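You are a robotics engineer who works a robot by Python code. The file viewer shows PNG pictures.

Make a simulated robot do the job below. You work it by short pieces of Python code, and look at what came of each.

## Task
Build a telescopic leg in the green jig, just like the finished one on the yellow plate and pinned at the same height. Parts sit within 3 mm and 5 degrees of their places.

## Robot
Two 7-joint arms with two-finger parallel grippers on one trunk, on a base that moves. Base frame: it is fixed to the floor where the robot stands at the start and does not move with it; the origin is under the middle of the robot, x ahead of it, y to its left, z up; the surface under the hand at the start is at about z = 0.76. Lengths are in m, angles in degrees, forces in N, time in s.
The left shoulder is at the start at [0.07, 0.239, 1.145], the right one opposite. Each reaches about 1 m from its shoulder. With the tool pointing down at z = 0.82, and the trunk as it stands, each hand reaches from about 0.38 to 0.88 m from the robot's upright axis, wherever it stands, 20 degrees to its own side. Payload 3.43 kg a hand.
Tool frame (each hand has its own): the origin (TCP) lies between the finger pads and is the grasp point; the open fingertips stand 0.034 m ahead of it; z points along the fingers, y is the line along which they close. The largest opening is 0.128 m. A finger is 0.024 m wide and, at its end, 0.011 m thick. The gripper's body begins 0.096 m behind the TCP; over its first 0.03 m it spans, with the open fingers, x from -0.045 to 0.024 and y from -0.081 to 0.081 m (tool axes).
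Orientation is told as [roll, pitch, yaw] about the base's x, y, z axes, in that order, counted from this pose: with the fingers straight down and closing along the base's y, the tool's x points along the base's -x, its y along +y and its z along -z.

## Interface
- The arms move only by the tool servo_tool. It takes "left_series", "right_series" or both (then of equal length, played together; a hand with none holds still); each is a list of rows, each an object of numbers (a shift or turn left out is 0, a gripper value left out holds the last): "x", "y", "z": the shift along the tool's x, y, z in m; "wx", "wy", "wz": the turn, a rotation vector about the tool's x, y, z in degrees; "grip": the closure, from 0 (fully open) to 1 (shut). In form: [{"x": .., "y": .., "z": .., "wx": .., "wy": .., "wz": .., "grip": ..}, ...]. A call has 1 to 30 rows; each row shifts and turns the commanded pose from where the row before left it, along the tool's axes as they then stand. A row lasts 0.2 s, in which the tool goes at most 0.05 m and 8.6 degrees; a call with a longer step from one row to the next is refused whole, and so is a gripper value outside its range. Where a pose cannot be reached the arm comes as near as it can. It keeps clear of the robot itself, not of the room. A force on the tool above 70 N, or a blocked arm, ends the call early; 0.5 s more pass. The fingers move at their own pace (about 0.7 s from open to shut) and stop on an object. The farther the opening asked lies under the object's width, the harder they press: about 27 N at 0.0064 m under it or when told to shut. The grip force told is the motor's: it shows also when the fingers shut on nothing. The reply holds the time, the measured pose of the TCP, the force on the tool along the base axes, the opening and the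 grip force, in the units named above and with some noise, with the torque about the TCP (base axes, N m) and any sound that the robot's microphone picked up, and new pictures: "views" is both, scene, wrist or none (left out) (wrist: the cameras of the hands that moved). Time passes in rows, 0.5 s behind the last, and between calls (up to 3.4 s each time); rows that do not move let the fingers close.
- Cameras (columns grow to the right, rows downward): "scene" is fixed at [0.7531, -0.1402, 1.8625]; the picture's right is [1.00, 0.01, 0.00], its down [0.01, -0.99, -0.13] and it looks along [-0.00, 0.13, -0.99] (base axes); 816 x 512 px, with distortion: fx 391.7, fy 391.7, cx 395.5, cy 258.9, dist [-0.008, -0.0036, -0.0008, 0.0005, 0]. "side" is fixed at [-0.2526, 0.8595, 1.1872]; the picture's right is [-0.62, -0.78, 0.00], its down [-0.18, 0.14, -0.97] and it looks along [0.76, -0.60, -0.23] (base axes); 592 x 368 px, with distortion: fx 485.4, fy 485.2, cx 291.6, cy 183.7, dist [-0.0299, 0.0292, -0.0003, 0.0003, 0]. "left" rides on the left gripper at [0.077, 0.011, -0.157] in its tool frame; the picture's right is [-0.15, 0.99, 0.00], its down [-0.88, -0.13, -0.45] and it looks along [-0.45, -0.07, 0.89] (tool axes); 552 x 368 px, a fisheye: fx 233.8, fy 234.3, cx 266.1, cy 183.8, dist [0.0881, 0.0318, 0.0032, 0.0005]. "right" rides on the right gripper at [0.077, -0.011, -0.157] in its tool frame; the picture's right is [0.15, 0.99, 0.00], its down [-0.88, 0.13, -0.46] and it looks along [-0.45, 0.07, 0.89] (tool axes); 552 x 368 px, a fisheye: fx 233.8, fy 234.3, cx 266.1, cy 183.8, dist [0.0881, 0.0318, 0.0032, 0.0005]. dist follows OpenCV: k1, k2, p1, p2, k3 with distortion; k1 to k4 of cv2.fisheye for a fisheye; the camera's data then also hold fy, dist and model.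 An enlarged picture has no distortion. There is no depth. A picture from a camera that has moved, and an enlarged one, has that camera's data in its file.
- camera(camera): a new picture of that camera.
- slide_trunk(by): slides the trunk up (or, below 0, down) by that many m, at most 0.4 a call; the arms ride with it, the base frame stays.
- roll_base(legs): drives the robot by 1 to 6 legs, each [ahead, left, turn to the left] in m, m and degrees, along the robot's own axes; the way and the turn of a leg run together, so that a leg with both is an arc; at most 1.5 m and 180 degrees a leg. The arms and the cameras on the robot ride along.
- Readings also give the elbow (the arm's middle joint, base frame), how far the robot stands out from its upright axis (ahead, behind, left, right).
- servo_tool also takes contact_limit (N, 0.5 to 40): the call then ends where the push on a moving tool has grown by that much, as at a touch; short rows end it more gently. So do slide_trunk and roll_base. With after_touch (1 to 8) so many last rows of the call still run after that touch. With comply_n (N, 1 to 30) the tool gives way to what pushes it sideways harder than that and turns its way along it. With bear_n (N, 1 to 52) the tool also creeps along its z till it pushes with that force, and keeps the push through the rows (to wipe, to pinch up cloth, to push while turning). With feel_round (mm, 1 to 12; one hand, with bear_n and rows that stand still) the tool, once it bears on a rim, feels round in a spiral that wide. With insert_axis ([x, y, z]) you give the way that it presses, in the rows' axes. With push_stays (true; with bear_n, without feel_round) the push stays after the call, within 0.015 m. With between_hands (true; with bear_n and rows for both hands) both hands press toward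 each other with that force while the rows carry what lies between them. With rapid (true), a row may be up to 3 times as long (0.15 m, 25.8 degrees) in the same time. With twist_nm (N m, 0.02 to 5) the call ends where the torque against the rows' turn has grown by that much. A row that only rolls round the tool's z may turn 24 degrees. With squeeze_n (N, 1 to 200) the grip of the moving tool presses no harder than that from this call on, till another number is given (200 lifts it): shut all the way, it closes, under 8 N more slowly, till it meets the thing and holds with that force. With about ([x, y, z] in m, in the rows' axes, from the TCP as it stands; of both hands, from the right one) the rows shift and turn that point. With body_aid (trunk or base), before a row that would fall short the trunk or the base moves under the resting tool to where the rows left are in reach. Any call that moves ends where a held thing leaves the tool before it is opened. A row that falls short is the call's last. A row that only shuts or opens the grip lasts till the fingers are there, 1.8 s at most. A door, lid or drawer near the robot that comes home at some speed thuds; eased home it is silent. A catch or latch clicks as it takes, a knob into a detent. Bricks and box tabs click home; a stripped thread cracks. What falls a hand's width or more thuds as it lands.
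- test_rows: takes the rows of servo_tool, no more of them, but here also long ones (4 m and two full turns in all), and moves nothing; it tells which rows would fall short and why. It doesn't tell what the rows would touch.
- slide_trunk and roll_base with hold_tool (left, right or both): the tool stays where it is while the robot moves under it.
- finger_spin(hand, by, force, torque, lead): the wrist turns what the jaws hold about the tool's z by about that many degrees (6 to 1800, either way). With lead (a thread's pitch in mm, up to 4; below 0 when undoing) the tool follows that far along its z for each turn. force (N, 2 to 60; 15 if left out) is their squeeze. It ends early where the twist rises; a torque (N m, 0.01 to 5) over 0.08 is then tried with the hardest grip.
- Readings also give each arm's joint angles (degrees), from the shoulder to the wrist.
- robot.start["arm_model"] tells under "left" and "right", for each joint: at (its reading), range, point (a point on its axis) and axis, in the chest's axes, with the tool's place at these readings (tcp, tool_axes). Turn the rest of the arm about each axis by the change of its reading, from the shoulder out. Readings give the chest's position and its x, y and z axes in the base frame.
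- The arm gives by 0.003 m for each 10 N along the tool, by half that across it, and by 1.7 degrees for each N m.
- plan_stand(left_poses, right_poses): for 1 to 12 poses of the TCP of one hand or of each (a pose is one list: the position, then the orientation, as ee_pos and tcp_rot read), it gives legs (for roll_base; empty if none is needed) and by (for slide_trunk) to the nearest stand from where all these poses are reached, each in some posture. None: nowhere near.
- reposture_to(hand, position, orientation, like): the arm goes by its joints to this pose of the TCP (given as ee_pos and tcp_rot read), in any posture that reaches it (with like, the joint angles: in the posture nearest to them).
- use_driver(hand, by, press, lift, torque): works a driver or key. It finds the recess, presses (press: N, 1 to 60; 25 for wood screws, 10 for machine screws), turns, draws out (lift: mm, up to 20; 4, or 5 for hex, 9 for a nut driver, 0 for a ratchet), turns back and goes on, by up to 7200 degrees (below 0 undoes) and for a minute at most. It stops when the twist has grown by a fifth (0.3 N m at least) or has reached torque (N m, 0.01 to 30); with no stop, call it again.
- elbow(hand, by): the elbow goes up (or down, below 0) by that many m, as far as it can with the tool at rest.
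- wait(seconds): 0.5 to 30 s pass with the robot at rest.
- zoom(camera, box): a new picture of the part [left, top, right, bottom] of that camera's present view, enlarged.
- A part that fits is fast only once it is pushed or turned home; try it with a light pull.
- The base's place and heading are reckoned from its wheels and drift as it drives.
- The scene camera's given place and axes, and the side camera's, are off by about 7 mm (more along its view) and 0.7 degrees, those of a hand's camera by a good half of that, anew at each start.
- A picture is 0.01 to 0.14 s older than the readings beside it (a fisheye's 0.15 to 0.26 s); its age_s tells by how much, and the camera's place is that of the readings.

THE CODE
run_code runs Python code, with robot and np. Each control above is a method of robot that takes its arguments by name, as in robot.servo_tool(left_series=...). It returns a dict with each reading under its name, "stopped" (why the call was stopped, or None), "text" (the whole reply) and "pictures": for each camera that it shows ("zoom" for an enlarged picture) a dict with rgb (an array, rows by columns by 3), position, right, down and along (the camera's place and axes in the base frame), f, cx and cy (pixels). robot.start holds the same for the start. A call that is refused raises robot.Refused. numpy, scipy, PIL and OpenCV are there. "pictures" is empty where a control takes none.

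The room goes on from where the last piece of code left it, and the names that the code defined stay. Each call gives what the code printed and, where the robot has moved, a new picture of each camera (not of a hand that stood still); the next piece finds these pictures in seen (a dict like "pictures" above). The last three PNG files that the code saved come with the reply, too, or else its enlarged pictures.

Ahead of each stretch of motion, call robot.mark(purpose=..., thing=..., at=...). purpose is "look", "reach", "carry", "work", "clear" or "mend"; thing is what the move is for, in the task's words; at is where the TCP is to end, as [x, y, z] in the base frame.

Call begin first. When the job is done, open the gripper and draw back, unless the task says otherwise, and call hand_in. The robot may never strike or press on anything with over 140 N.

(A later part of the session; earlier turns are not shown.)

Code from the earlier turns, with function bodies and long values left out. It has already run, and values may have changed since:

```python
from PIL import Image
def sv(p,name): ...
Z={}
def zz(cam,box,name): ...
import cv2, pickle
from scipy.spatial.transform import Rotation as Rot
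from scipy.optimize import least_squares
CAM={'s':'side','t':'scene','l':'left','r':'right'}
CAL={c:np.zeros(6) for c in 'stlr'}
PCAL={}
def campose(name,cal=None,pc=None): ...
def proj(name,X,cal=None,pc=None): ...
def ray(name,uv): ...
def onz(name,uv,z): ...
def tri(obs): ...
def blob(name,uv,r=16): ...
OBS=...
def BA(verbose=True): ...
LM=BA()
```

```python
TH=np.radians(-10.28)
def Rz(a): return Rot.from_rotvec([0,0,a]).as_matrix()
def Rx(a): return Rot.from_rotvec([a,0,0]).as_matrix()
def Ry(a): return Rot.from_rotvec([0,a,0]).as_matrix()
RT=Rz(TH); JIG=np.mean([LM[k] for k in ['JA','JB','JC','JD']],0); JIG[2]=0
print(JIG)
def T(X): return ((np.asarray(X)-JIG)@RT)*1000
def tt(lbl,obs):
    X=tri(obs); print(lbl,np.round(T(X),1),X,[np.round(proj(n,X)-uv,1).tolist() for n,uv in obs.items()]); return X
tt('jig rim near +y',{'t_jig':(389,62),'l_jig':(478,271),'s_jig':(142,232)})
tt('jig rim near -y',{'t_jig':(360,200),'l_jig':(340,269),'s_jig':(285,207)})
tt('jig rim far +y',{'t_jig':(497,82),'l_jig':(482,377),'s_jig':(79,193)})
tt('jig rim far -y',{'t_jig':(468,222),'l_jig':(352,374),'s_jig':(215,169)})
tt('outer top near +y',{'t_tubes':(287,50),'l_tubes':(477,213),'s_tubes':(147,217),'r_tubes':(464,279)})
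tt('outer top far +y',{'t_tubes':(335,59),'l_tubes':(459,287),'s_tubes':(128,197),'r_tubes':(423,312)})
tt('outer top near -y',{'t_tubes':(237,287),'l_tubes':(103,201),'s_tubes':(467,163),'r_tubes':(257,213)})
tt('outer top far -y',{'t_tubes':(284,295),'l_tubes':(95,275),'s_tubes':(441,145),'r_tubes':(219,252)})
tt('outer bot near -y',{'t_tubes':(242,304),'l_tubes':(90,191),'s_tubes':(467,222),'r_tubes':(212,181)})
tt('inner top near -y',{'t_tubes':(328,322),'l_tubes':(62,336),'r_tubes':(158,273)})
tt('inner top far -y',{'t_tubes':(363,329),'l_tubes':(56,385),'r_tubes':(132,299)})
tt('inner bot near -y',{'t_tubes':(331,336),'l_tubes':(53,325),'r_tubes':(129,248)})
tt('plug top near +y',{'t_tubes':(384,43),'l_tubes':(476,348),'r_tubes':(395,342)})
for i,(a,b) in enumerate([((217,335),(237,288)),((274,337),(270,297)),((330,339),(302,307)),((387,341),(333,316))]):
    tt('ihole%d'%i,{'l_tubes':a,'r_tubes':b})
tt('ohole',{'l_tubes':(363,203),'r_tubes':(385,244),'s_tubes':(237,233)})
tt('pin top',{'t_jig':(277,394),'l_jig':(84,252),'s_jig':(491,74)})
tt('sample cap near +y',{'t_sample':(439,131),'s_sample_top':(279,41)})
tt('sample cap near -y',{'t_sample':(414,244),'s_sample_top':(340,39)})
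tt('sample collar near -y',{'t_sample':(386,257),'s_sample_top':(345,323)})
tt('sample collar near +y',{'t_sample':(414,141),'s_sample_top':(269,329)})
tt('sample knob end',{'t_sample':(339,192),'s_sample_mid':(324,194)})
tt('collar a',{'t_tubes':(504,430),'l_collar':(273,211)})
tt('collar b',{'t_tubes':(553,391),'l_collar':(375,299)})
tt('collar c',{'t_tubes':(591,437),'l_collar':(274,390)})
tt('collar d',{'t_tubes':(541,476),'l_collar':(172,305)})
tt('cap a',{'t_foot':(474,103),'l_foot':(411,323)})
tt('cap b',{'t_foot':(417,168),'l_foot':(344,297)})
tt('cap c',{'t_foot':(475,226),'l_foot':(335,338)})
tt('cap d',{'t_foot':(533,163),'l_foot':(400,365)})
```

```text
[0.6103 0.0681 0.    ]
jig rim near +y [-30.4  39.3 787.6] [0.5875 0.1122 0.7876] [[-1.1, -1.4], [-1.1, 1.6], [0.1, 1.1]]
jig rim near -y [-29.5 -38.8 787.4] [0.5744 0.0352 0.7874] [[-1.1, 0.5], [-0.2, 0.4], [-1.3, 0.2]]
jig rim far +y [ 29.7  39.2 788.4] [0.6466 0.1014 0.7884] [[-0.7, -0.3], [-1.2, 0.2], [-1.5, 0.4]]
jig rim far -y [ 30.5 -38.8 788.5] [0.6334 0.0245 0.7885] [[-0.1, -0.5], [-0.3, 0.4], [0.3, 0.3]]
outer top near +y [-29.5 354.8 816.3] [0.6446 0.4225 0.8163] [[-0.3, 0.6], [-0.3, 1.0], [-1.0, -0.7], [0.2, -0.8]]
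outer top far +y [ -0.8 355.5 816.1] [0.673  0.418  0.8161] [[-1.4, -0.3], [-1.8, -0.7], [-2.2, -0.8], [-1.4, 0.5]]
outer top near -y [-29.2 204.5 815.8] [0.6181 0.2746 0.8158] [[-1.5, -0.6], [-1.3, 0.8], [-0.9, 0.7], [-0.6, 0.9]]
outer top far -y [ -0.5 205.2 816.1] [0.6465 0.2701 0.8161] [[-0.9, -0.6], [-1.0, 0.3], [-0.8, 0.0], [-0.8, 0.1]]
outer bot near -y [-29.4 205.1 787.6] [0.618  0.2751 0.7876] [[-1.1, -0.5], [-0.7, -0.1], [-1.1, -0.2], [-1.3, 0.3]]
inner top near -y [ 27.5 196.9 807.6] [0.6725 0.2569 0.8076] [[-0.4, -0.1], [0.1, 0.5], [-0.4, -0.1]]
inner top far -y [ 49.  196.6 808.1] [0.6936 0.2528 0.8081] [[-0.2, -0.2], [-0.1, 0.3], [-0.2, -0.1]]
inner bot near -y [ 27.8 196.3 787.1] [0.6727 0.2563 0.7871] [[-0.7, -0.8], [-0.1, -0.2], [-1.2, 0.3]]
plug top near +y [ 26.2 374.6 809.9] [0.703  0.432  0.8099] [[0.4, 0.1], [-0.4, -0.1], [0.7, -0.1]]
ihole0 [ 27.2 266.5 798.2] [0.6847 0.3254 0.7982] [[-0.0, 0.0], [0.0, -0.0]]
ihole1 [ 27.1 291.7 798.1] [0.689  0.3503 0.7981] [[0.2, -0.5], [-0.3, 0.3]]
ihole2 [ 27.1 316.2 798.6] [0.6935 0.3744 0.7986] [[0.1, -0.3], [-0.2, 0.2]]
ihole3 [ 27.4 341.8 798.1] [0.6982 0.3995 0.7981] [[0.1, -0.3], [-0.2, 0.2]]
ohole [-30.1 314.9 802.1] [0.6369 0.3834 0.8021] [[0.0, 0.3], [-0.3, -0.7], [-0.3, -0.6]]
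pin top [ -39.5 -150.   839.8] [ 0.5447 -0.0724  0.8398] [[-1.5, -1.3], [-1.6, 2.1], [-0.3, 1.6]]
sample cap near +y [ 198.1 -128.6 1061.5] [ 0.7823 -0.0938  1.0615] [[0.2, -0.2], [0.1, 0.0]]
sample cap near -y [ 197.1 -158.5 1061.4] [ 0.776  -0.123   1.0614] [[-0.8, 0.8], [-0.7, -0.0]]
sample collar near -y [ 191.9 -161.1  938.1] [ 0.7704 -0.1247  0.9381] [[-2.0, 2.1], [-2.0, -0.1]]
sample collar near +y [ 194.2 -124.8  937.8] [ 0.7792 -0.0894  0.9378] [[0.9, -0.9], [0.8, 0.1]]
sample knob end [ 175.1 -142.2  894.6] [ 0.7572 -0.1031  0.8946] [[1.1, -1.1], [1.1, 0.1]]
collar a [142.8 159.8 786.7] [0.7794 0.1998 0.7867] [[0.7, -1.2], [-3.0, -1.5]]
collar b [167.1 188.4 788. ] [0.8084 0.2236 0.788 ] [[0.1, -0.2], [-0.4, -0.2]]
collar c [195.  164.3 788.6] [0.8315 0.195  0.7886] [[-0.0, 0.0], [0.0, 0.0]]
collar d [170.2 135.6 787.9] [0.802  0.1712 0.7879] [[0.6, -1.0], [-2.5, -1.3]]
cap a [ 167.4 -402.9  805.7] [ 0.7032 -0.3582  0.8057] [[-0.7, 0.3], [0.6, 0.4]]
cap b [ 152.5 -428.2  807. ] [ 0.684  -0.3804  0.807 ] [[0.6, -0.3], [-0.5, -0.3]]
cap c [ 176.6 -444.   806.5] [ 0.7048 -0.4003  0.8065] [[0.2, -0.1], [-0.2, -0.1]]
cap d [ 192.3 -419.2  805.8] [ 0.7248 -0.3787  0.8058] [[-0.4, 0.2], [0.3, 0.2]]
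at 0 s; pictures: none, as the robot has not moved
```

```python
from scipy.ndimage import map_coordinates, gaussian_filter
# --- simple wireframe models (mm, local frame, z along the leg) ---
def rect(a,b,z): 
    P=np.array([[-a,-b,z],[a,-b,z],[a,b,z],[-a,b,z]],float); return [(P[i],P[(i+1)%4]) for i in range(4)]
def posts(a,b,z0,z1,a1=None,b1=None):
    a1=a if a1 is None else a1; b1=b if b1 is None else b1
    return [(np.array([sx*a,sy*b,z0],float),np.array([sx*a1,sy*b1,z1],float)) for sx in(-1,1) for sy in(-1,1)]
def boxe(a,b,z0,z1): return rect(a,b,z0)+rect(a,b,z1)+posts(a,b,z0,z1)
def circ(c,u,v,r,n=16):
    c,u,v=map(lambda q:np.array(q,float),(c,u,v)); t=np.linspace(0,2*np.pi,n+1); r=r/np.cos(np.pi/n)
    P=c+r*(np.outer(np.cos(t),u)+np.outer(np.sin(t),v)); return [(P[i],P[i+1]) for i in range(n)]
def samples(E,counts=None,step=2.0):
    if counts is None: counts=[max(1,int(np.linalg.norm(b-a)/step)-1) for a,b in E]
    P=[];D=[]
    for (a,b),n in zip(E,counts):
        t=(np.arange(n)+1)/(n+1); P.append(a+np.outer(t,b-a)); D.append(np.tile((b-a)/np.linalg.norm(b-a),(n,1)))
    return np.vstack(P),np.vstack(D),counts
def hidden(P,c,boxes,eps=0.15):
    h=np.zeros(len(P),bool); d=c-P; d=np.where(abs(d)<1e-9,1e-9,d)
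    for bx in boxes:
        if len(bx)==4: a,b,z0,z1=bx; lo=np.array([-a,-b,z0])+eps; hi=np.array([a,b,z1])-eps
        else: lo,hi=np.array(bx[0])+eps,np.array(bx[1])-eps
        t0=(lo-P)/d;t1=(hi-P)/d
        tn=np.minimum(t0,t1).max(1);tf=np.maximum(t0,t1).min(1)
        h|=(tn<tf)&(tf>0)&(tn<1)
    return h
def W(P,pose): return pose[0]+(P/1000)@pose[1].T
def Lc(X,pose): return ((X-pose[0])@pose[1])*1000
def smooth(name):
    p=Z[name]
    if '_s' not in p:
        im=np.sqrt(np.asarray(p['rgb']).astype(float)+4)*16
        p['_s']=np.stack([gaussian_filter(im[...,k],0.8) for k in range(3)],-1)
    return p['_s']
def vis(name,P,boxes,pose,occ):
    c,_=campose(name); X=W(P,pose); h=hidden(P,Lc(c,pose),boxes)
    for ob,op in occ: h|=hidden(Lc(X,op),Lc(c,op),ob)
    uv=proj(name,X); H,Wd=Z[name]['rgb'].shape[:2]
    return ~h&(uv[:,0]>4)&(uv[:,1]>4)&(uv[:,0]<Wd-5)&(uv[:,1]<H-5)
def findedges(name,uv,nrm,rng,thr=3.0):
    S=smooth(name); s=np.arange(-rng-1,rng+1.01,0.5); tg=np.stack([-nrm[:,1],nrm[:,0]],1)
    prof=0
    for o in(-1.5,0,1.5):
        Q=uv[:,None,:]+s[None,:,None]*nrm[:,None,:]+o*tg[:,None,:]
        prof=prof+np.stack([map_coordinates(S[...,k],[Q[...,1],Q[...,0]],order=1,mode='nearest') for k in range(3)],-1)/3
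    g=np.linalg.norm(prof[:,2:]-prof[:,:-2],axis=-1); ss=s[1:-1]
    ismax=np.zeros_like(g,bool); ismax[:,1:-1]=(g[:,1:-1]>=g[:,:-2])&(g[:,1:-1]>=g[:,2:])
    sc=g*ismax*np.exp(-0.5*(ss/(0.8*rng))**2); i=np.clip(sc.argmax(1),1,g.shape[1]-2); r=np.arange(len(uv))
    a,b,c=g[r,i-1],g[r,i],g[r,i+1]; off=np.clip(0.5*(a-c)/(a-2*b+c-1e-9),-1,1)*0.5
    return ss[i]+off,(b>thr)&(sc.max(1)>0)
def fit(fn,x0,names,sig,occ=(),rngs=(6,4,2.5,2),thr=3.0,quiet=False):
    # fn(x)-> list of (edges,boxes,pose)
    x0=np.array(x0,float);x=x0.copy(); sig=np.array(sig,float)
    cnt=[samples(o[0])[2] for o in fn(x)]
    for rng in rngs:
        M=[]; objs=fn(x)
        for j,(E,B,pose) in enumerate(objs):
            P,D,_=samples(E,cnt[j]); oc=list(occ)+[(o[1],o[2]) for k,o in enumerate(objs) if k!=j]
            for n in names:
                idx=np.nonzero(vis(n,P,B,pose,oc))[0]
                if not len(idx): continue
                uv=proj(n,W(P[idx],pose)); t=proj(n,W(P[idx]+0.1*D[idx],pose))-uv; t/=np.linalg.norm(t,axis=1)[:,None]
                nr=np.stack([t[:,1],-t[:,0]],1); d,ok=findedges(n,uv,nr,rng,thr)
                M.append((j,n,idx[ok],(uv+d[:,None]*nr)[ok],nr[ok]))
        def res(x):
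            Xs=[W(samples(E,cnt[j])[0],pose) for j,(E,B,pose) in enumerate(fn(x))]
            r=np.concatenate([((proj(n,Xs[j][idx])-q)*nr).sum(1) for j,n,idx,q,nr in M])
            return np.r_[np.sign(r)*np.sqrt(np.log1p((r/0.8)**2))*0.8,(x-x0)/sig]
        s=least_squares(res,x,diff_step=None,x_scale=np.minimum(sig,1),max_nfev=25); x=s.x
    sd=np.sqrt(np.diag(np.linalg.inv(s.jac.T@s.jac)))
    if not quiet: print('fit',np.round(x,2),'sd',np.round(sd,2),'n',len(s.fun),'med',np.round(np.median(abs(s.fun)),2))
    return x
def overlay(name,objs,occ=(),scale=2,crop=True,margin=25):
    im=cv2.resize(np.asarray(Z[name]['rgb']).astype(np.uint8),None,fx=scale,fy=scale,interpolation=cv2.INTER_CUBIC)
    im=(255*(im/255.)**0.75).astype(np.uint8); al=[]
    for j,(E,B,pose) in enumerate(objs):
        P,D,_=samples(E,step=1.5); oc=list(occ)+[(o[1],o[2]) for k,o in enumerate(objs) if k!=j]
        uv=(proj(name,W(P,pose))[vis(name,P,B,pose,oc)]+0.5)*scale-0.5; al.append(uv)
        for u,v in uv: cv2.circle(im,(int(round(u*8)),int(round(v*8))),6,[(255,40,40),(255,255,0),(0,255,0),(255,0,255)][j%4],-1,cv2.LINE_AA,3)
    al=np.vstack(al)
    if crop and len(al):
        lo=np.maximum(al.min(0)-margin*scale,0).astype(int);hi=(al.max(0)+margin*scale).astype(int); im=im[lo[1]:hi[1],lo[0]:hi[0]]
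    return im
def sheet(ims,fn,h=520):
    ims=[cv2.resize(i,(max(1,int(i.shape[1]*h/i.shape[0])),h),interpolation=cv2.INTER_AREA if i.shape[0]>h else cv2.INTER_CUBIC) for i in ims]
    Image.fromarray(np.hstack(ims)).save(fn)
def flat(x,y,z,yaw): return (np.array([x,y,z])/1000,Rz(np.radians(yaw)))
ZT=769.3
# jig
def jigm(x):
    X,Y,yaw,zr,zp,ai,bi,ao,bo,ap,bp=x
    return [(rect(ai,bi,zr)+rect(ao,bo,zr)+rect(ap,bp,zp)+rect(ao,bo,zp)+rect(ap,bp,ZT),[(ao,bo,zp,zr),(ap,bp,ZT,zp)],flat(X,Y,0,yaw))]
xj=fit(jigm,[610.3,68.1,-10.28,788,777,25,34,30,39,41,58],['t_jig','l_jig','s_jig'],[3]*11)
sheet([overlay(n,jigm(xj)) for n in ['t_jig','l_jig','s_jig']],'o1.png',420)
def footE(d):
    a,b,h1,h2,h3,n,s=d
    return (rect(a,b,0)+rect(a,b,h1)+posts(a,b,0,h1)+posts(a,b,h1,h2,n,n)+boxe(n,n,h2,h3)+rect(s,s,h3),[(a,b,0,h1),(n,n,h1,h3)])
def footm(x): return [footE(x[4:])+(flat(*x[:4]),)]
xf=fit(footm,[658,-447,ZT,88.7,24,33,15,28,47.5,19.5,15.5],['t_foot','l_foot','s_right'],[3]*11)
sheet([overlay(n,footm(xf)) for n in ['t_foot','l_foot','s_right']],'o2.png',420)
def outerE(d):
    a,Ln,ai,hz,hr=d
    return (boxe(a,a,0,Ln)+rect(ai,ai,0)+rect(ai,ai,Ln)+circ([a,0,hz],[0,1,0],[0,0,1],hr)+circ([-a,0,hz],[0,1,0],[0,0,1],hr),[(a,a,0,Ln)])
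def innerE(d):  # z=0 at top end, going down negative
    a,L1,L2,ap,h0,hs,hr,ai=d
    E=rect(a,a,0)+rect(ai,ai,0)+posts(a,a,-L1,0)+boxe(ap,ap,-L2,-L1)
    for i in range(4):
        for s in(-1,1): E+=circ([s*a,0,-h0-i*hs],[0,1,0],[0,0,1],hr)
    return (E,[(a,a,-L1,0),(ap,ap,-L2,-L1)])
def tubesm(x):
    return [outerE(x[4:9])+((x[:3]/1000,Rz(np.radians(x[3]))@Rx(-np.pi/2)),),innerE(x[13:])+((x[9:12]/1000,Rz(np.radians(x[12]))@Rx(np.pi/2)),)]
def fromT(v): return (JIG+RT@(np.array(v,float)/1000))
xt=fit(tubesm,np.r_[fromT([-15,205,802])*1000,-10.28,15,150,13.3,110,4,fromT([38.2,196.5,798])*1000,-10.28,11,165,178,13,70,25,4,9.3],['t_tubes','l_tubes','s_tubes','r_tubes'],[3]*21,rngs=(4,3,2,2))
sheet([overlay(n,tubesm(xt)) for n in ['t_tubes','l_tubes','s_tubes']],'o3.png',500)
```

```text
fit [610.67  68.24 -10.29 788.46 776.98  23.18  32.66  29.79  38.86  41.43  58.7 ] sd [0.03 0.03 0.05 0.05 0.05 0.06 0.08 0.05 0.05 0.04 0.04] n 1760 med 0.55
fit [ 657.93 -447.63  770.43   89.46   22.71   31.9    15.87   25.7    45.48   19.84   15.14] sd [0.03 0.04 0.08 0.07 0.05 0.04 0.11 0.13 0.1  0.03 0.05] n 1054 med 0.44
fit [632.23 272.54 801.96 -10.27  14.84 149.99  12.76 109.84   3.99 682.71 254.62 797.59 -10.53  10.78 165.84 178.67  12.45  70.32  25.03   3.9    8.74] sd [0.04 0.05 0.04 0.02 0.02 0.07 0.06 0.17 0.12 0.04 0.06 0.05 0.02 0.02 0.1  0.12 0.05 0.2  0.11 0.09 0.08] n 2990 med 0.43
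at 0 s; pictures: o1.png, o2.png
```

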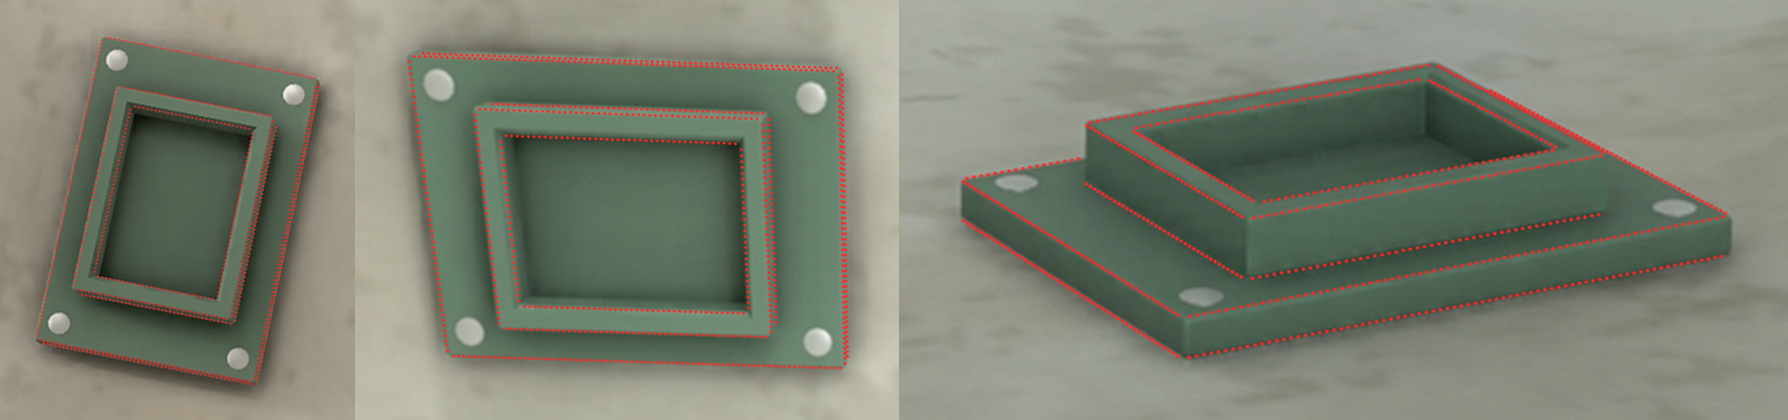

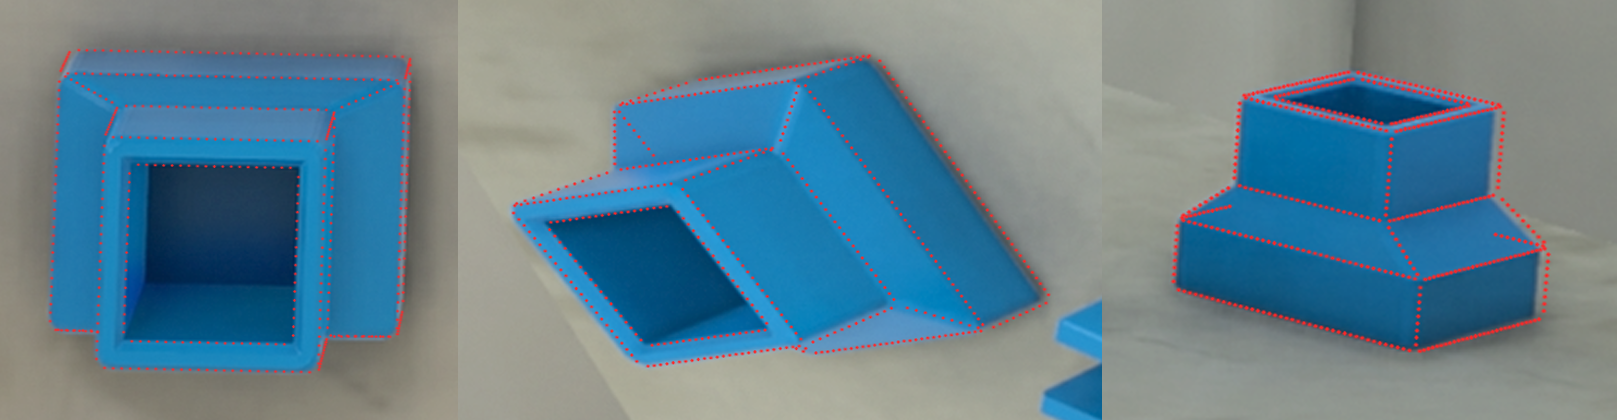

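```python
def sheet(ims,fn,h=520):
    ims=[cv2.resize(i,(max(1,int(i.shape[1]*h/i.shape[0])),h),interpolation=cv2.INTER_AREA if i.shape[0]>h else cv2.INTER_CUBIC) for i in ims]
    im=np.hstack(ims)
    if im.shape[1]>1500: im=cv2.resize(im,None,fx=1500/im.shape[1],fy=1500/im.shape[1],interpolation=cv2.INTER_AREA)
    Image.fromarray(im).save(fn)
sheet([overlay(n,tubesm(xt)) for n in ['t_tubes','l_tubes']],'o3.png',600)
def collarE(d): # z=0 top
    a,h,s=d; return (boxe(a,a,-h,0)+rect(s,s,0),[(a,a,-h,0)])
def capE(d): # z=0 top; slot along local y
    a,h,w,dp=d; A=lambda *v:np.array(v,float)
    E=rect(a,a,-h)+posts(a,a,-h,0)
    for s in(-1,1):
        E+=[(A(s*a,-a,0),A(s*a,a,0)),(A(s*w,-a,0),A(s*w,a,0)),(A(-w,s*a,-dp),A(w,s*a,-dp))]
        for t in(-1,1): E+=[(A(s*a,t*a,0),A(s*w,t*a,0)),(A(s*w,t*a,0),A(s*w,t*a,-dp))]
    return (E,[(a,a,-h,-dp),([w,-a,-h],[a,a,0]),([-a,-a,-h],[-w,a,0])])
def colm(x): return [collarE(x[4:])+(flat(*x[:4]),)]
xc=fit(colm,[805.4,197.4,788,49.5,19,18,11.5],['t_tubes','l_collar','s_tubes'],[3]*7)
def capm(x): return [capE(x[4:])+(flat(*x[:4]),)]
xk=fit(capm,[704.2,-379.4,806,-42.5,15,36,9,14],['t_foot','l_foot','s_right'],[3]*8)
sheet([overlay(n,colm(xc)) for n in ['t_tubes','l_collar','s_tubes']]+[overlay(n,capm(xk)) for n in ['t_foot','l_foot','s_right']],'o1.png',400)
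def sampm(x):
    X,Y,yaw,zf,zc,zk,zi=x[:7]
    return [footE(xf[4:])+(flat(X,Y,zf,yaw),),(posts(14.8,14.8,0,110),[(15,15,0,115)],flat(X,Y,zf+45,yaw)),collarE(xc[4:])+(flat(X,Y,zc,yaw),),capE(xk[4:])+(flat(X,Y,zk,yaw),),innerE(xt[13:])+(flat(X,Y,zi,yaw),)]
xs=fit(sampm,np.r_[fromT([212.3,-143.3,0])[:2]*1000,-10.28,771.5,938,1061.5,1039.6],['s_sample_top','s_sample_mid','s_sample_bot','t_sample'],[3]*7)
sheet([overlay(n,sampm(xs)) for n in ['s_sample_top','s_sample_mid','s_sample_bot','t_sample']],'o2.png',600)
```

```text
fit [805.15 197.55 788.94  38.66  18.62  19.15  11.23] sd [0.05 0.03 0.08 0.15 0.03 0.15 0.06] n 494 med 0.39
fit [ 704.16 -379.4   806.42  -43.17   14.6    34.46    8.4    14.99] sd [0.03 0.06 0.1  0.16 0.03 0.17 0.06 0.26] n 488 med 0.48
fit [ 793.09 -112.06  -12.24  772.58  938.55 1060.84 1039.84] sd [0.03 0.03 0.08 0.04 0.04 0.06 0.11] n 1272 med 0.61
at 0 s; pictures: o3.png, o1.png, o2.png
```

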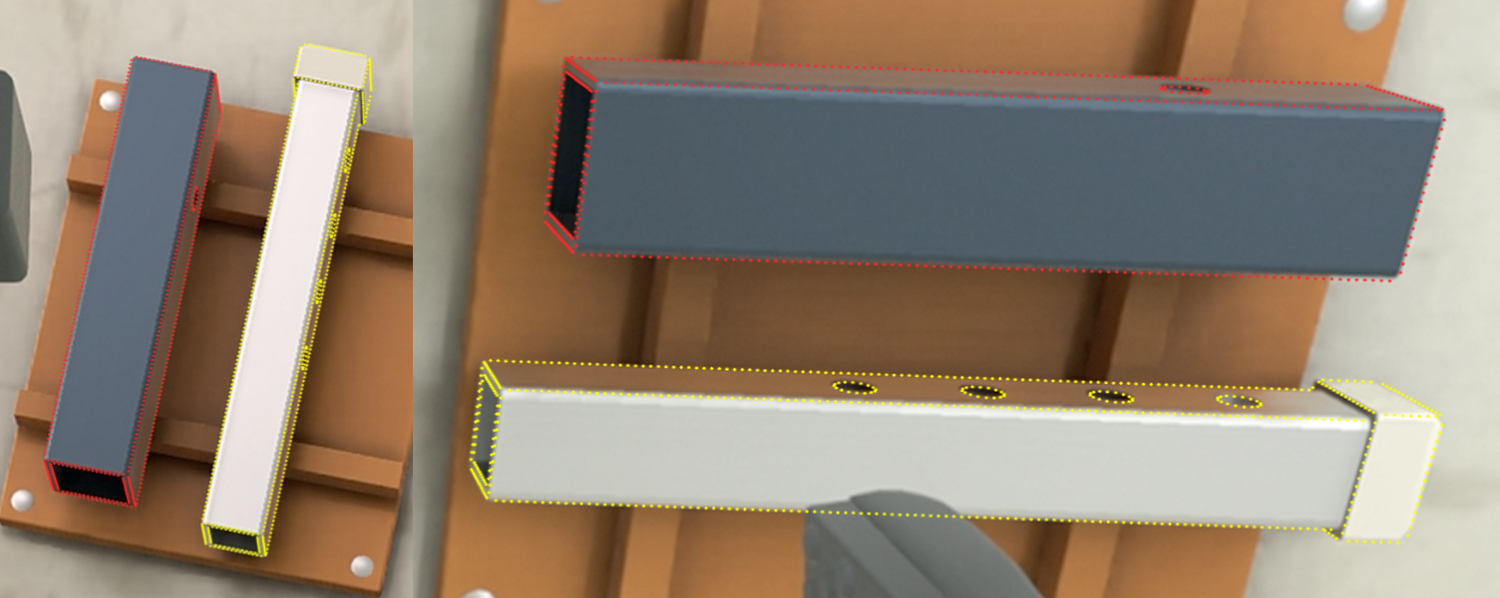

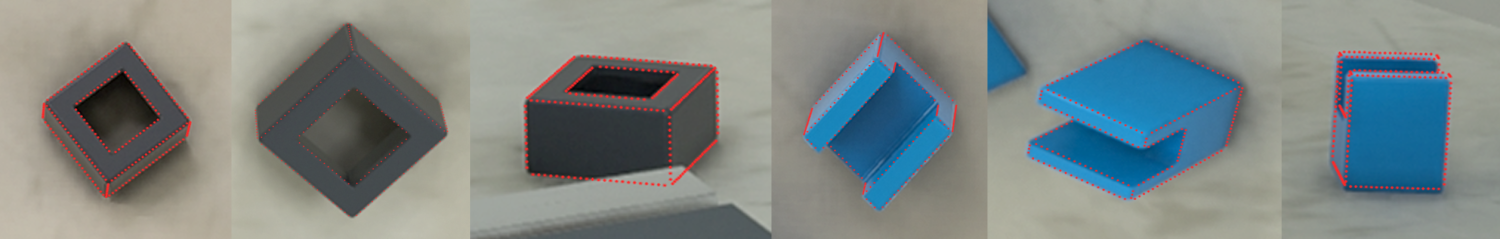

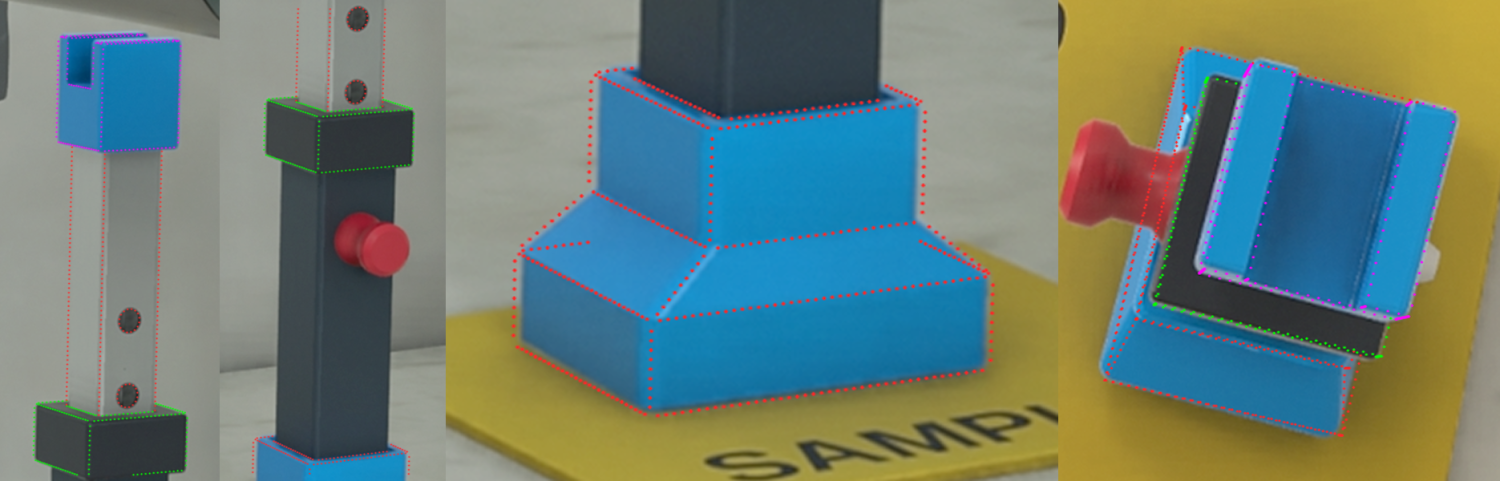

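```python
r=robot.camera(camera='right'); print({k:v for k,v in r.items() if k!='pictures'}); print({k:v for k,v in r['pictures']['right'].items() if k!='rgb'})
r=robot.camera(camera='right'); print({k:v for k,v in r['pictures']['right'].items() if k!='rgb'})
R0=np.diag([-1.,1,-1])
def rpy2R(v): return Rot.from_euler('xyz',v,degrees=True).as_matrix()@R0
def R2rpy(R): return Rot.from_matrix(R@R0).as_euler('xyz',degrees=True)
def down(yaw): return rpy2R([0,0,yaw])
AM=robot.start['arm_model']; ST=dict(robot.start)
def fk(h,q,dz=0):
    m=AM[h]; R=np.eye(3);t=np.zeros(3); ax=[];pt=[]
    for i in range(7):
        a=np.array(m['axis'][i]);a=a/np.linalg.norm(a);p=np.array(m['point'][i]); ax.append(R@a);pt.append(R@p+t)
        Q=Rot.from_rotvec(a*np.radians(q[i]-m['at'][i])).as_matrix(); t=t+R@(p-Q@p);R=R@Q
    C=np.array(ST['chest axes']).T; c=np.array(ST['chest position'])+[0,0,dz]
    P=C@(R@np.array(m['tcp'])+t)+c; ax=np.array(ax)@C.T;pt=np.array(pt)@C.T+c
    J=np.vstack([np.cross(ax,P-pt).T,ax.T])
    return P,C@R@np.array(m['tool_axes']).T,J,pt
def ik(h,q,P,R,dz=0,n=40,null=0.03):
    q=np.array(q,float); rg=np.array(AM[h]['range']); mid=rg.mean(1);hw=(rg[:,1]-rg[:,0])/2
    for it in range(n):
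        p,Rr,J,pt=fk(h,q,dz); e=np.r_[P-p,0.3*Rot.from_matrix(R@Rr.T).as_rotvec()]; J=J*np.r_[1,1,1,.3,.3,.3][:,None]
        Ji=J.T@np.linalg.inv(J@J.T+1e-4*np.eye(6)); dq=Ji@e
        if it<n-5: dq+=(np.eye(7)-Ji@J)@(-null*((q-mid)/hw)**5)
        dq*=min(1,0.2/max(abs(dq).max(),1e-9)); q=np.clip(q+np.degrees(dq),rg[:,0],rg[:,1])
    return q,np.linalg.norm(e),pt
def simpath(h,q,poses,dz=0):
    p0,R0_,_,_=fk(h,q,dz)
    for lbl,P,R in poses:
        rv=Rot.from_matrix(R@R0_.T).as_rotvec(); n=int(max(np.linalg.norm(P-p0)/0.04,np.linalg.norm(rv)/0.15))+1; em=0
        for s in np.linspace(0,1,n+1)[1:]:
            q,e,pt=ik(h,q,p0+s*(P-p0),Rot.from_rotvec(rv*s).as_matrix()@R0_,dz,n=12); em=max(em,e)
        print(h,lbl,np.round(q),'err',round(em,4),'elbow',pt[3].round(2),'wrist',pt[5].round(2)); p0,R0_=P,R
    return q
TH=np.radians(-10.29);RT=Rz(TH);ex,ey,ez=RT.T; JIG=np.array([xj[0],xj[1],0])/1000
def ZX(z,x):
    z=z/np.linalg.norm(z);x=x-z*(x@z);x=x/np.linalg.norm(x);return np.array([x,np.cross(z,x),z]).T
A=lambda *v:np.array(v,float)
sd=lambda a:np.sin(np.radians(a));cd=lambda a:np.cos(np.radians(a))
qr=ST['right_joint angles'];ql=ST['left_joint angles']
for y0,y1 in[(-0.5,79.7),(89.5,-10.3),(-90.5,-10.3)]:
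    q=simpath('right',qr,[('foot',A(.658,-.448,.833),down(y0)),('jig',JIG+ez*.84,down(y1)),('pin',A(.545,-.072,.856),down(-10.3)),('pin up',A(.545,-.072,.93),down(-10.3)),('pre',JIG+ez*.9-ex*.11,ZX(ex,ez)),('in',JIG+ez*.9-ex*.052,ZX(ex,ez))]); print()
a=25
q=simpath('left',ql,[('outer',fromT([-15,300,823]),ZX(-ey*sd(a)-ez*cd(a),ey)),('mid',fromT([-15,200,950]),ZX(-ez,-ex)),('place',JIG+ez*.9,ZX(-ey*cd(a)-ez*sd(a),ez)),('inner',fromT([38,240,823]),ZX(ey*sd(a)-ez*cd(a),-ey)),('above',JIG+ez*1.09,ZX(-ey*cd(a)-ez*sd(a),ez)),('in',JIG+ez*1.0,ZX(-ey*cd(a)-ez*sd(a),ez)),('collar',A(.805,.198,.807),down(38.7)),('collar up',JIG+ez*1.1,down(-10.3)),('collar up',JIG+ez*1.1,down(79.7))])
```

```text
{'stopped': None, 'text': 'taken', 'taken': ''}
{'position': array([ 0.3878, -0.2488,  1.1647]), 'right': array([-0.1454,  0.9893,  0.001 ]), 'down': array([0.8813, 0.129 , 0.4546]), 'along': array([ 0.4496,  0.067 , -0.8907]), 'f': 233.8, 'cx': 266.1, 'cy': 183.8, 'fy': 234.3, 'dist': array([0.0881, 0.0318, 0.0032, 0.0005]), 'model': 'fisheye', 'age_s': 0.201}
{'position': array([ 0.3878, -0.2488,  1.1647]), 'right': array([-0.1454,  0.9893,  0.001 ]), 'down': array([0.8813, 0.129 , 0.4546]), 'along': array([ 0.4496,  0.067 , -0.8907]), 'f': 233.8, 'cx': 266.1, 'cy': 183.8, 'fy': 234.3, 'dist': array([0.0881, 0.0318, 0.0032, 0.0005]), 'model': 'fisheye', 'age_s': 0.201}
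right foot [  76.   54.  -78.   81.  -98.   89. -153.] err 0.0 elbow [ 0.34 -0.57  1.08] wrist [ 0.66 -0.45  1.07]
right jig [  88.    5.  -98.   81.  -91.   82. -172.] err 0.061 elbow [ 0.5  -0.25  1.12] wrist [0.61 0.07 1.08]
right pin [  91.   26. -100.  108.  -92.   80.  -87.] err 0.0129 elbow [ 0.47 -0.4   1.15] wrist [ 0.55 -0.07  1.09]
right pin up [ 98.  26. -97. 109. -84.  84. -88.] err 0.0 elbow [ 0.47 -0.4   1.2 ] wrist [ 0.55 -0.07  1.17]
right pre [ -38.  -23.  -27.  118. -159.   -4.  -77.] err 0.2192 elbow [-0.15 -0.06  0.82] wrist [0.18 0.02 0.78]
right in [ -26.  -23.  -16.  115. -157.    3.  -80.] err 0.2419 elbow [-0.08 -0.06  0.78] wrist [ 0.26 -0.03  0.77]

right foot [  83.   54.  -91.   82.  -93.   83. -172.] err 0.3668 elbow [ 0.34 -0.57  1.11] wrist [ 0.65 -0.44  1.07]
right jig [ 88.   5. -98.  81. -91.  82. -94.] err 0.3024 elbow [ 0.5  -0.25  1.13] wrist [0.61 0.07 1.08]
right pin [  91.   26. -100.  108.  -92.   81.  -87.] err 0.0 elbow [ 0.47 -0.4   1.15] wrist [ 0.55 -0.07  1.09]
right pin up [ 98.  26. -97. 109. -85.  85. -88.] err 0.0 elbow [ 0.47 -0.4   1.19] wrist [ 0.55 -0.07  1.17]
right pre [ -38.  -23.  -27.  118. -159.   -4.  -77.] err 0.2185 elbow [-0.15 -0.06  0.82] wrist [0.18 0.02 0.78]
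right in [ -26.  -23.  -16.  115. -157.    3.  -80.] err 0.2419 elbow [-0.08 -0.06  0.78] wrist [ 0.26 -0.03  0.77]

right foot [ 76.  54. -80.  81. -98.  88. -63.] err 0.0 elbow [ 0.34 -0.57  1.08] wrist [ 0.66 -0.45  1.07]
right jig [ 85.   6. -93.  81. -94.  85. -94.] err 0.0 elbow [ 0.5  -0.25  1.11] wrist [0.61 0.07 1.08]
right pin [ 88.  26. -96. 108. -94.  84. -87.] err 0.0 elbow [ 0.47 -0.4   1.13] wrist [ 0.55 -0.07  1.09]
right pin up [ 95.  26. -93. 109. -86.  88. -88.] err 0.0 elbow [ 0.47 -0.4   1.18] wrist [ 0.55 -0.07  1.17]
right pre [ -38.  -23.  -27.  118. -159.   -4.  -77.] err 0.2123 elbow [-0.15 -0.06  0.82] wrist [0.18 0.02 0.78]
right in [ -26.  -23.  -16.  115. -157.    3.  -80.] err 0.2419 elbow [-0.08 -0.06  0.78] wrist [ 0.26 -0.03  0.77]

left outer [ 70.  52. -72.  75. 102. -84. -81.] err 0.0 elbow [0.34 0.56 1.05] wrist [0.67 0.46 1.04]
left mid [ 90.  44. -84.  96.  91. -96.  42.] err 0.0 elbow [0.4  0.51 1.15] wrist [0.63 0.27 1.19]
left place [ 65.  40. -71.  88. 131. -60. 107.] err 0.0 elbow [0.39 0.49 1.01] wrist [0.65 0.28 1.  ]
left inner [  89.   32. -105.   84.   73.  -91.  135.] err 0.0 elbow [0.45 0.44 1.13] wrist [0.67 0.2  1.04]
left above [ 79.  41. -65.  92. 133. -67. 125.] err 0.0 elbow [0.41 0.5  1.09] wrist [0.65 0.28 1.19]
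left in [ 69.  41. -64.  92. 129. -65. 119.] err 0.0 elbow [0.4  0.5  1.04] wrist [0.65 0.28 1.1 ]
left collar [ 82.  14. -89.  39.  86. -83.  64.] err 0.0 elbow [0.49 0.31 1.08] wrist [0.81 0.2  1.04]
left collar up [ 107.   21.  -86.   88.  106. -101.   59.] err 0.0 elbow [0.46 0.36 1.27] wrist [0.61 0.07 1.34]
left collar up [ 116.   21. -101.   88.  115.  -90.  145.] err 0.0 elbow [0.44 0.36 1.32] wrist [0.61 0.07 1.34]
at 0 s; pictures: none, as the robot has not moved
```

```python
def meas(h): return np.array(ST[h+'_ee_pos']),rpy2R(ST[h+'_tcp_rot'])
CMD={h:meas(h) for h in('left','right')}; GR={'left':0.,'right':0.}
def g4(op): return float(np.clip(1-op/0.128,0,1))
def traj(start,wps,v=0.042,w=8.0,blend=3.0,nmin=2):
    P=[start[0]];Q=[Rot.from_matrix(start[1]).as_quat()];K=20; p0,Ra=start
    for wp in wps:
        p1,Rb=wp[0],wp[1]; vv=wp[2] if len(wp)>2 else v
        rv=Rot.from_matrix(Rb@Ra.T).as_rotvec(); n=max(1,int(np.ceil(K*max(np.linalg.norm(p1-p0)/vv,np.degrees(np.linalg.norm(rv))/w))))
        for s in np.linspace(0,1,n+1)[1:]:
            P.append(p0+s*(p1-p0)); q=(Rot.from_rotvec(rv*s)*Rot.from_matrix(Ra)).as_quat(); Q.append(q if q@Q[-1]>0 else -q)
        p0,Ra=p1,Rb
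    X=np.hstack([P,Q]); m=max(1,int(blend*K)); X=np.vstack([np.tile(X[0],(m-1,1)),X,np.tile(X[-1],(m-1,1))])
    X=np.stack([np.convolve(X[:,i],np.ones(m)/m,'valid') for i in range(7)],1)
    n=max(nmin,int(np.ceil((len(X)-1)/K))); t=np.linspace(0,len(X)-1,n+1)[1:]
    X=np.stack([np.interp(t,np.arange(len(X)),X[:,i]) for i in range(7)],1)
    return [(x[:3],Rot.from_quat(x[3:]).as_matrix()) for x in X]
def torows(start,poses,g0=None,g1=None,gspan=(0,1)):
    rows=[];p,R=start
    for i,(p1,R1) in enumerate(poses):
        d=R.T@(p1-p);w=np.degrees(Rot.from_matrix(R.T@R1).as_rotvec())
        r=dict(zip(['x','y','z','wx','wy','wz'],map(float,np.r_[d,w])))
        if g1 is not None:
            s=np.clip(((i+1)/len(poses)-gspan[0])/(gspan[1]-gspan[0]),0,1); r['grip']=float(g0+(g1-g0)*s)
        rows.append(r);p,R=p1,R1
    return rows
def integ(start,rows):
    p,R=start
    for r in rows:
        p=p+R@A(r.get('x',0),r.get('y',0),r.get('z',0)); R=R@Rot.from_rotvec(np.radians([r.get('wx',0),r.get('wy',0),r.get('wz',0)])).as_matrix()
    return p,R
LOG=[]
def report(h,r):
    ST.update({k:v for k,v in r.items() if k!='pictures'}); LOG.append({k:v for k,v in r.items() if k!='pictures'})
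    p,R=meas(h)
    print(h,'t',r.get('time_s'),'stop:',r['stopped'],'pos',p,'T',T(p).round(1),'rot',r[h+'_tcp_rot'],'| meas-cmd(T)',((p-CMD[h][0])@RT*1000).round(1),np.degrees(Rot.from_matrix(R@CMD[h][1].T).as_rotvec()@RT).round(2))
    print('   F(T)',(np.array(r[h+'_contact_force'])@RT).round(1),'M(T)',(np.array(r[h+'_torque'])@RT).round(2),'open',r[h+'_opening'],'gf',r[h+'_grip_force'],'q',r[h+'_joint angles'],'elbow',r[h+'_elbow'],'chest',r['chest position'])
    ex_={k:v for k,v in r.items() if k not in robot.start}
    if ex_: print('   ',ex_)
def play(h,rows,**kw):
    r=robot.servo_tool(**{h+'_series':rows},**kw); CMD[h]=integ(CMD[h],rows)
    for w in rows:
        if 'grip' in w: GR[h]=w['grip']
    report(h,r)
    if r['stopped'] or 'bear_n' in kw or 'comply_n' in kw: CMD[h]=meas(h)
    return r
def go(h,wps,grip=None,gspan=(0,1),test=False,v=0.042,w=8.0,blend=3.0,pre=(),post=(),**kw):
    rows=list(pre)+torows(CMD[h],traj(CMD[h],wps,v,w,blend),pre[-1].get('grip',GR[h]) if pre else GR[h],grip,gspan)+list(post)
    if test:
        print(len(rows),'rows:',robot.test_rows(**{h+'_series':rows[:30]})['text']); return
    for i in range(0,len(rows),30):
        r=play(h,rows[i:i+30],**kw)
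        if r['stopped']: break
    return r
# zoom aimed at 3D points
RAW={}
def rawproj(c,X):
    p=robot.camera(camera=CAM[c])['pictures'][CAM[c]]; RAW[c]=p; Z[c+'_raw']=p
    o,R=campose(c+'_raw'); Y=(np.atleast_2d(X)-o)@R
    if p.get('model')=='fisheye':
        r=np.hypot(Y[:,0],Y[:,1]);th=np.arctan2(r,Y[:,2]);k=p['dist'];td=th*(1+k[0]*th**2+k[1]*th**4+k[2]*th**6+k[3]*th**8)
        return np.c_[p['f']*td*Y[:,0]/r+p['cx'],p['fy']*td*Y[:,1]/r+p['cy']]
    return np.c_[p['f']*Y[:,0]/Y[:,2]+p['cx'],p['f']*Y[:,1]/Y[:,2]+p['cy']]
def look(name,X,rad):
    c=name[0]; X=np.atleast_2d(X); P=np.vstack([X+d*rad for d in np.r_[np.eye(3),-np.eye(3)]])
    uv=rawproj(c,P); H,Wd=RAW[c]['rgb'].shape[:2]
    lo=np.clip(uv.min(0),0,[Wd-12,H-12]);hi=np.clip(uv.max(0),lo+11,[Wd-1,H-1])
    p=robot.zoom(camera=CAM[c],box=[int(lo[0]),int(lo[1]),int(hi[0])+1,int(hi[1])+1])['pictures']['zoom']; Z[name]=p
    if c in 'lr': p['tool']=meas(CAM[c])
    return np.asarray(p['rgb'])
FOOT=A(xf[0],xf[1],0)/1000
wp=[(FOOT+ez*0.93,down(-90.5)),(FOOT+ez*0.885,down(-90.5))]
go('right',wp,grip=g4(0.066),test=True)
robot.mark(purpose='reach',thing='blue foot',at=list(FOOT+ez*0.832))
r=go('right',wp,grip=g4(0.066))
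print(r['text'])
look('r_foot1',FOOT+ez*0.795,0.055); look('r_cap1',A(.7042,-.3794,.79),0.04)
sheet([overlay('r_foot1',footm(xf)),overlay('r_cap1',capm(xk))],'o1.png',600)
```

```text
16 rows: every row is in reach
right t 4.4 stop: None pos [ 0.6551 -0.4474  0.8877] T [ 135.8 -499.4  887.7] rot [-0.2, -0.2, -90.4] | meas-cmd(T) [-2.8 -0.3  2.7] [-0.23  0.16  0.1 ]
   F(T) [ 0.5  0.5 -0.5] M(T) [ 0.01  0.01 -0.02] open 0.0658 gf 0.0 q [79.2, 54.9, -75.6, 83.4, -96.9, 94.7, -62.2] elbow [0.3374, -0.5729, 1.1007] chest [0.0051, -0.0019, 1.1449]
    {"right joints allow a turn about the tool's z of": [230.0, -110.0]}
time_s: 4.4
left_ee_pos: [0.619, 0.1758, 1.0939]
left_tcp_rot: [0.1, 0.1, 0.0]
left_contact_force: [0.3, -0.9, 0.7]
left_torque: [0.01, 0.01, -0.04]
left_opening: 0.1281
left_grip_force: 0.1
left_joint angles: [94.3, 31.2, -66.7, 93.2, 95.4, -115.1, 64.0]
left_elbow: [0.4501, 0.4327, 1.1878]
right_ee_pos: [0.6551, -0.4474, 0.8877]
right_tcp_rot: [-0.2, -0.2, -90.4]
right_contact_force: [0.6, 0.4, -0.5]
right_torque: [0.01, 0.01, -0.02]
right_opening: 0.0658
right_grip_force: 0.0
right_joint angles: [79.2, 54.9, -75.6, 83.4, -96.9, 94.7, -62.2]
right_elbow: [0.3374, -0.5729, 1.1007]
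right joints allow a turn about the tool's z of: [230.0, -110.0]
trunk travel left (down, up): [-0.625, 0.315]
robot x, y, heading: [0.0009, 0.0026, 0.2]
stands out: [0.722, 0.299, 0.518, 0.65]
chest position: [0.0051, -0.0019, 1.1449]
chest axes: [[1.0, 0.0, -0.0044], [0.0, 1.0, 0.0009], [0.0044, -0.0009, 1.0]]
at 4 s; pictures: scene, right, side, o1.png
```

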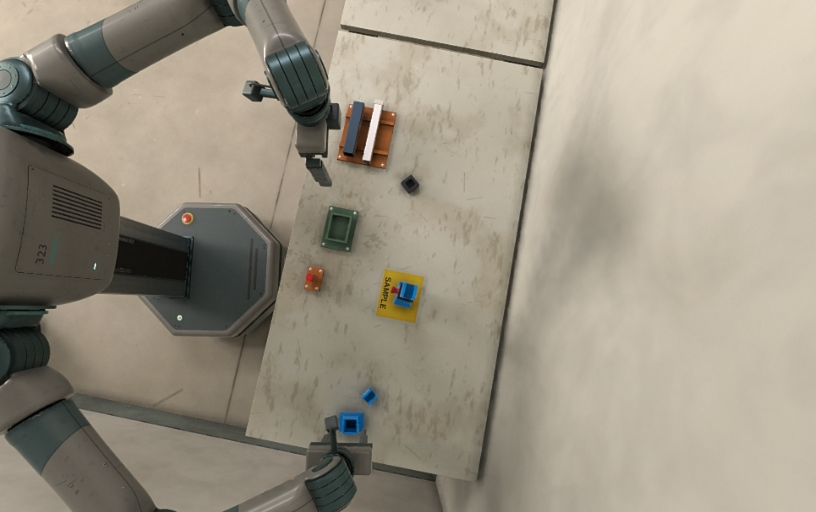

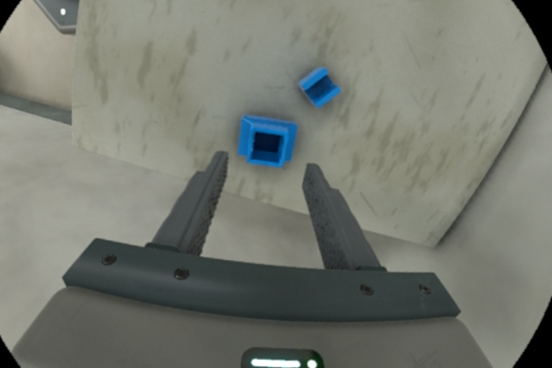

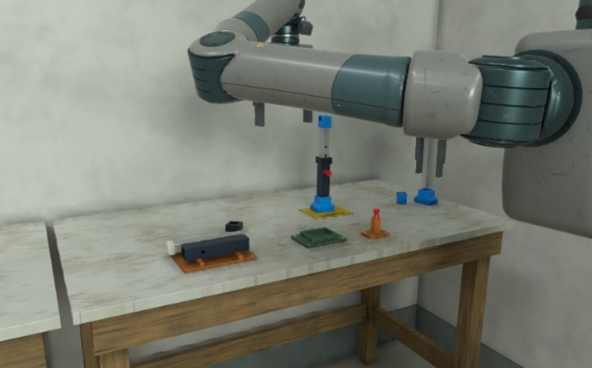

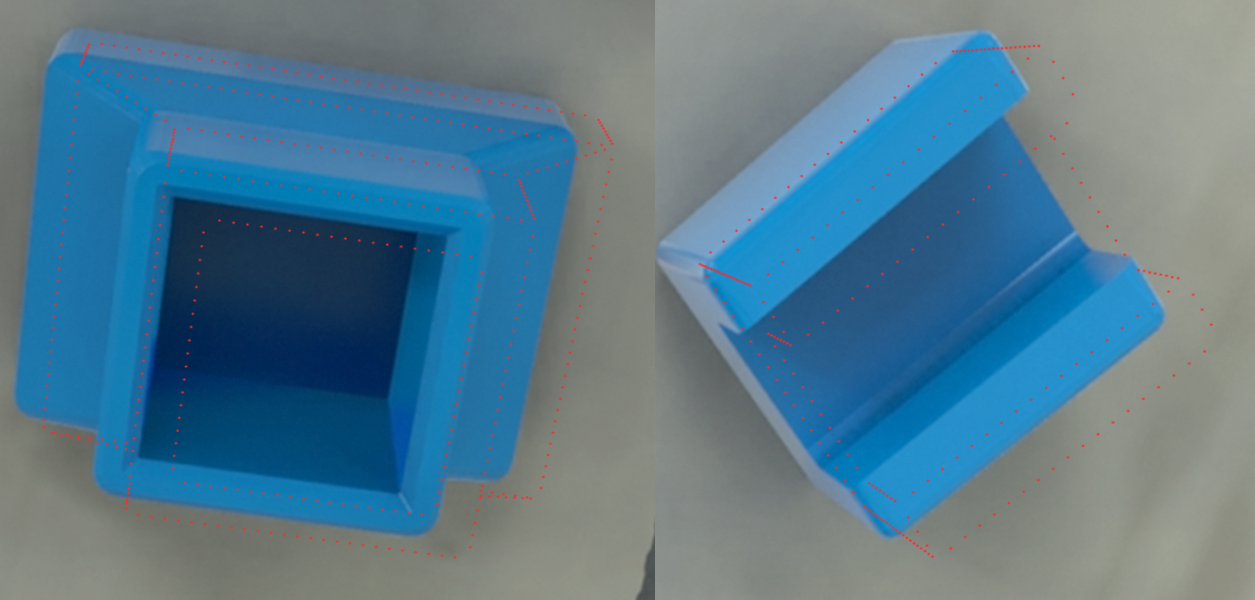

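```python
for h in('left','right'):
    for p in (robot.start['pictures'][h],robot.camera(camera=h)['pictures'][h],robot.camera(camera=h)['pictures'][h]):
        print(h,[np.array(p[k]).tolist() for k in('position','right','down','along')])
print(CMD['right'])
print(fk('right',robot.start['right_joint angles'])[0],fk('right',ST['right_joint angles'])[0])
print(robot.start['text'])
```

```text
left [[0.5398, 0.1872, 1.2498], [0.1451, 0.9894, -0.0005], [0.881, -0.1291, 0.4551], [0.4502, -0.0665, -0.8904]]
left [[0.5399, 0.1879, 1.2523], [0.1461, 0.9893, 0.0023], [0.8817, -0.1313, 0.4532], [0.4487, -0.0642, -0.8913]]
left [[0.5399, 0.1879, 1.2523], [0.1461, 0.9893, 0.0023], [0.8817, -0.1313, 0.4532], [0.4487, -0.0642, -0.8913]]
right [[0.3878, -0.2488, 1.1647], [-0.1454, 0.9893, 0.001], [0.8813, 0.129, 0.4546], [0.4496, 0.067, -0.8907]]
right [[0.6449, -0.3708, 1.0425], [0.9905, 0.1372, -0.0027], [0.1233, -0.8812, 0.4564], [0.0602, -0.4525, -0.8897]]
right [[0.6449, -0.3708, 1.0425], [0.9905, 0.1372, -0.0027], [0.1233, -0.8812, 0.4564], [0.0602, -0.4525, -0.8897]]
(array([ 0.6579, -0.4476,  0.885 ]), array([[ 0.0087,  1.    ,  0.    ],
       [ 1.    , -0.0087, -0.    ],
       [-0.    ,  0.    , -1.    ]]))
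[ 0.461  -0.2375  1.0111] [ 0.6524 -0.4474  0.8899]
time_s: 0.0
left_ee_pos: [0.6163, 0.1778, 1.0943]
left_tcp_rot: [0.0, 0.0, 0.0]
left_contact_force: [0.0, 0.2, 0.4]
left_torque: [0.0, 0.01, 0.0]
left_opening: 0.1281
left_grip_force: 0.0
left_joint angles: [94.3, 31.2, -66.6, 93.2, 95.3, -115.3, 64.0]
left_elbow: [0.4503, 0.4364, 1.1879]
right_ee_pos: [0.4662, -0.2369, 1.0087]
right_tcp_rot: [0.2, 0.1, -0.1]
right_contact_force: [0.1, -0.4, -0.3]
right_torque: [0.03, 0.03, 0.01]
right_opening: 0.1277
right_grip_force: 0.0
right_joint angles: [78.3, 46.2, -55.8, 127.8, -80.4, 115.2, -98.7]
right_elbow: [0.3848, -0.5283, 1.0971]
trunk travel left (down, up): [-0.625, 0.315]
robot x, y, heading: [0.0009, 0.0026, 0.2]
stands out: [0.672, 0.299, 0.519, 0.613]
chest position: [0.0045, -0.0012, 1.1443]
chest axes: [[1.0, 0.0, -0.0043], [0.0, 1.0, 0.0004], [0.0043, -0.0004, 1.0]]
at 4 s; pictures: none, as the robot has not moved
```

```python
CP={'l':A(0.077,0.011,-0.157),'r':A(0.077,-0.011,-0.157)}
def camR(c):
    al=-CP[c]*A(1,1,1); s=1 if c=='l' else -1
    al=A(-0.4495,-s*0.0657,0.8909); al/=np.linalg.norm(al); rt=A(-s*0.1450,0.9894,0); rt-=al*(rt@al); rt/=np.linalg.norm(rt)
    return np.array([rt,np.cross(al,rt),al]).T
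for h in('left','right'):
    c=h[0]
    for p,rot in ((robot.start['pictures'][h],robot.start[h+'_tcp_rot']),(robot.camera(camera=h)['pictures'][h],ST[h+'_tcp_rot'])):
        Rc=np.array([p['right'],p['down'],p['along']]).T; Rt=Rc@camR(c).T
        print(h,np.array(p['position'])-Rt@CP[c],R2rpy(Rt).round(2),rot)
def tipE(op):
    E=[]
    for s in(-1,1):
        y=s*op/2; E+=[(A(-12,y,34),A(12,y,34)),(A(12,y,34),A(12,y,-10)),(A(-12,y,34),A(-12,y,-10)),(A(12,y,34),A(12,y+s*11,34))]
    return E,[]
p,R=meas('right'); look('r_tip1',[p+R@A(0,.035,.02),p+R@A(0,-.035,.02)],0.022)
pl,Rl=meas('left'); look('l_tip1a',[pl+Rl@A(0,.068,.015)],0.03); look('l_tip1b',[pl+Rl@A(0,-.068,.015)],0.03)
sheet([overlay('r_tip1',[tipE(65.8)+((p,R),)],crop=False)],'o1.png',1000)
sheet([overlay(n,[tipE(128)+((pl,Rl),)],crop=False) for n in['l_tip1b','l_tip1a']],'o2.png',700)
```

```text
left [0.6169 0.1761 1.0929] [-0.04 -0.05 -0.01] [0.0, 0.0, 0.0]
left [0.6168 0.1772 1.0952] [ 0.13  0.05 -0.07] [0.1, 0.1, 0.0]
right [ 0.4648 -0.2376  1.0077] [ 0.07 -0.01  0.03] [0.2, 0.1, -0.1]
right [ 0.6549 -0.4483  0.8857] [ -0.13  -0.16 -90.45] [-0.2, -0.2, -90.4]
at 4 s; pictures: o1.png, o2.png
```

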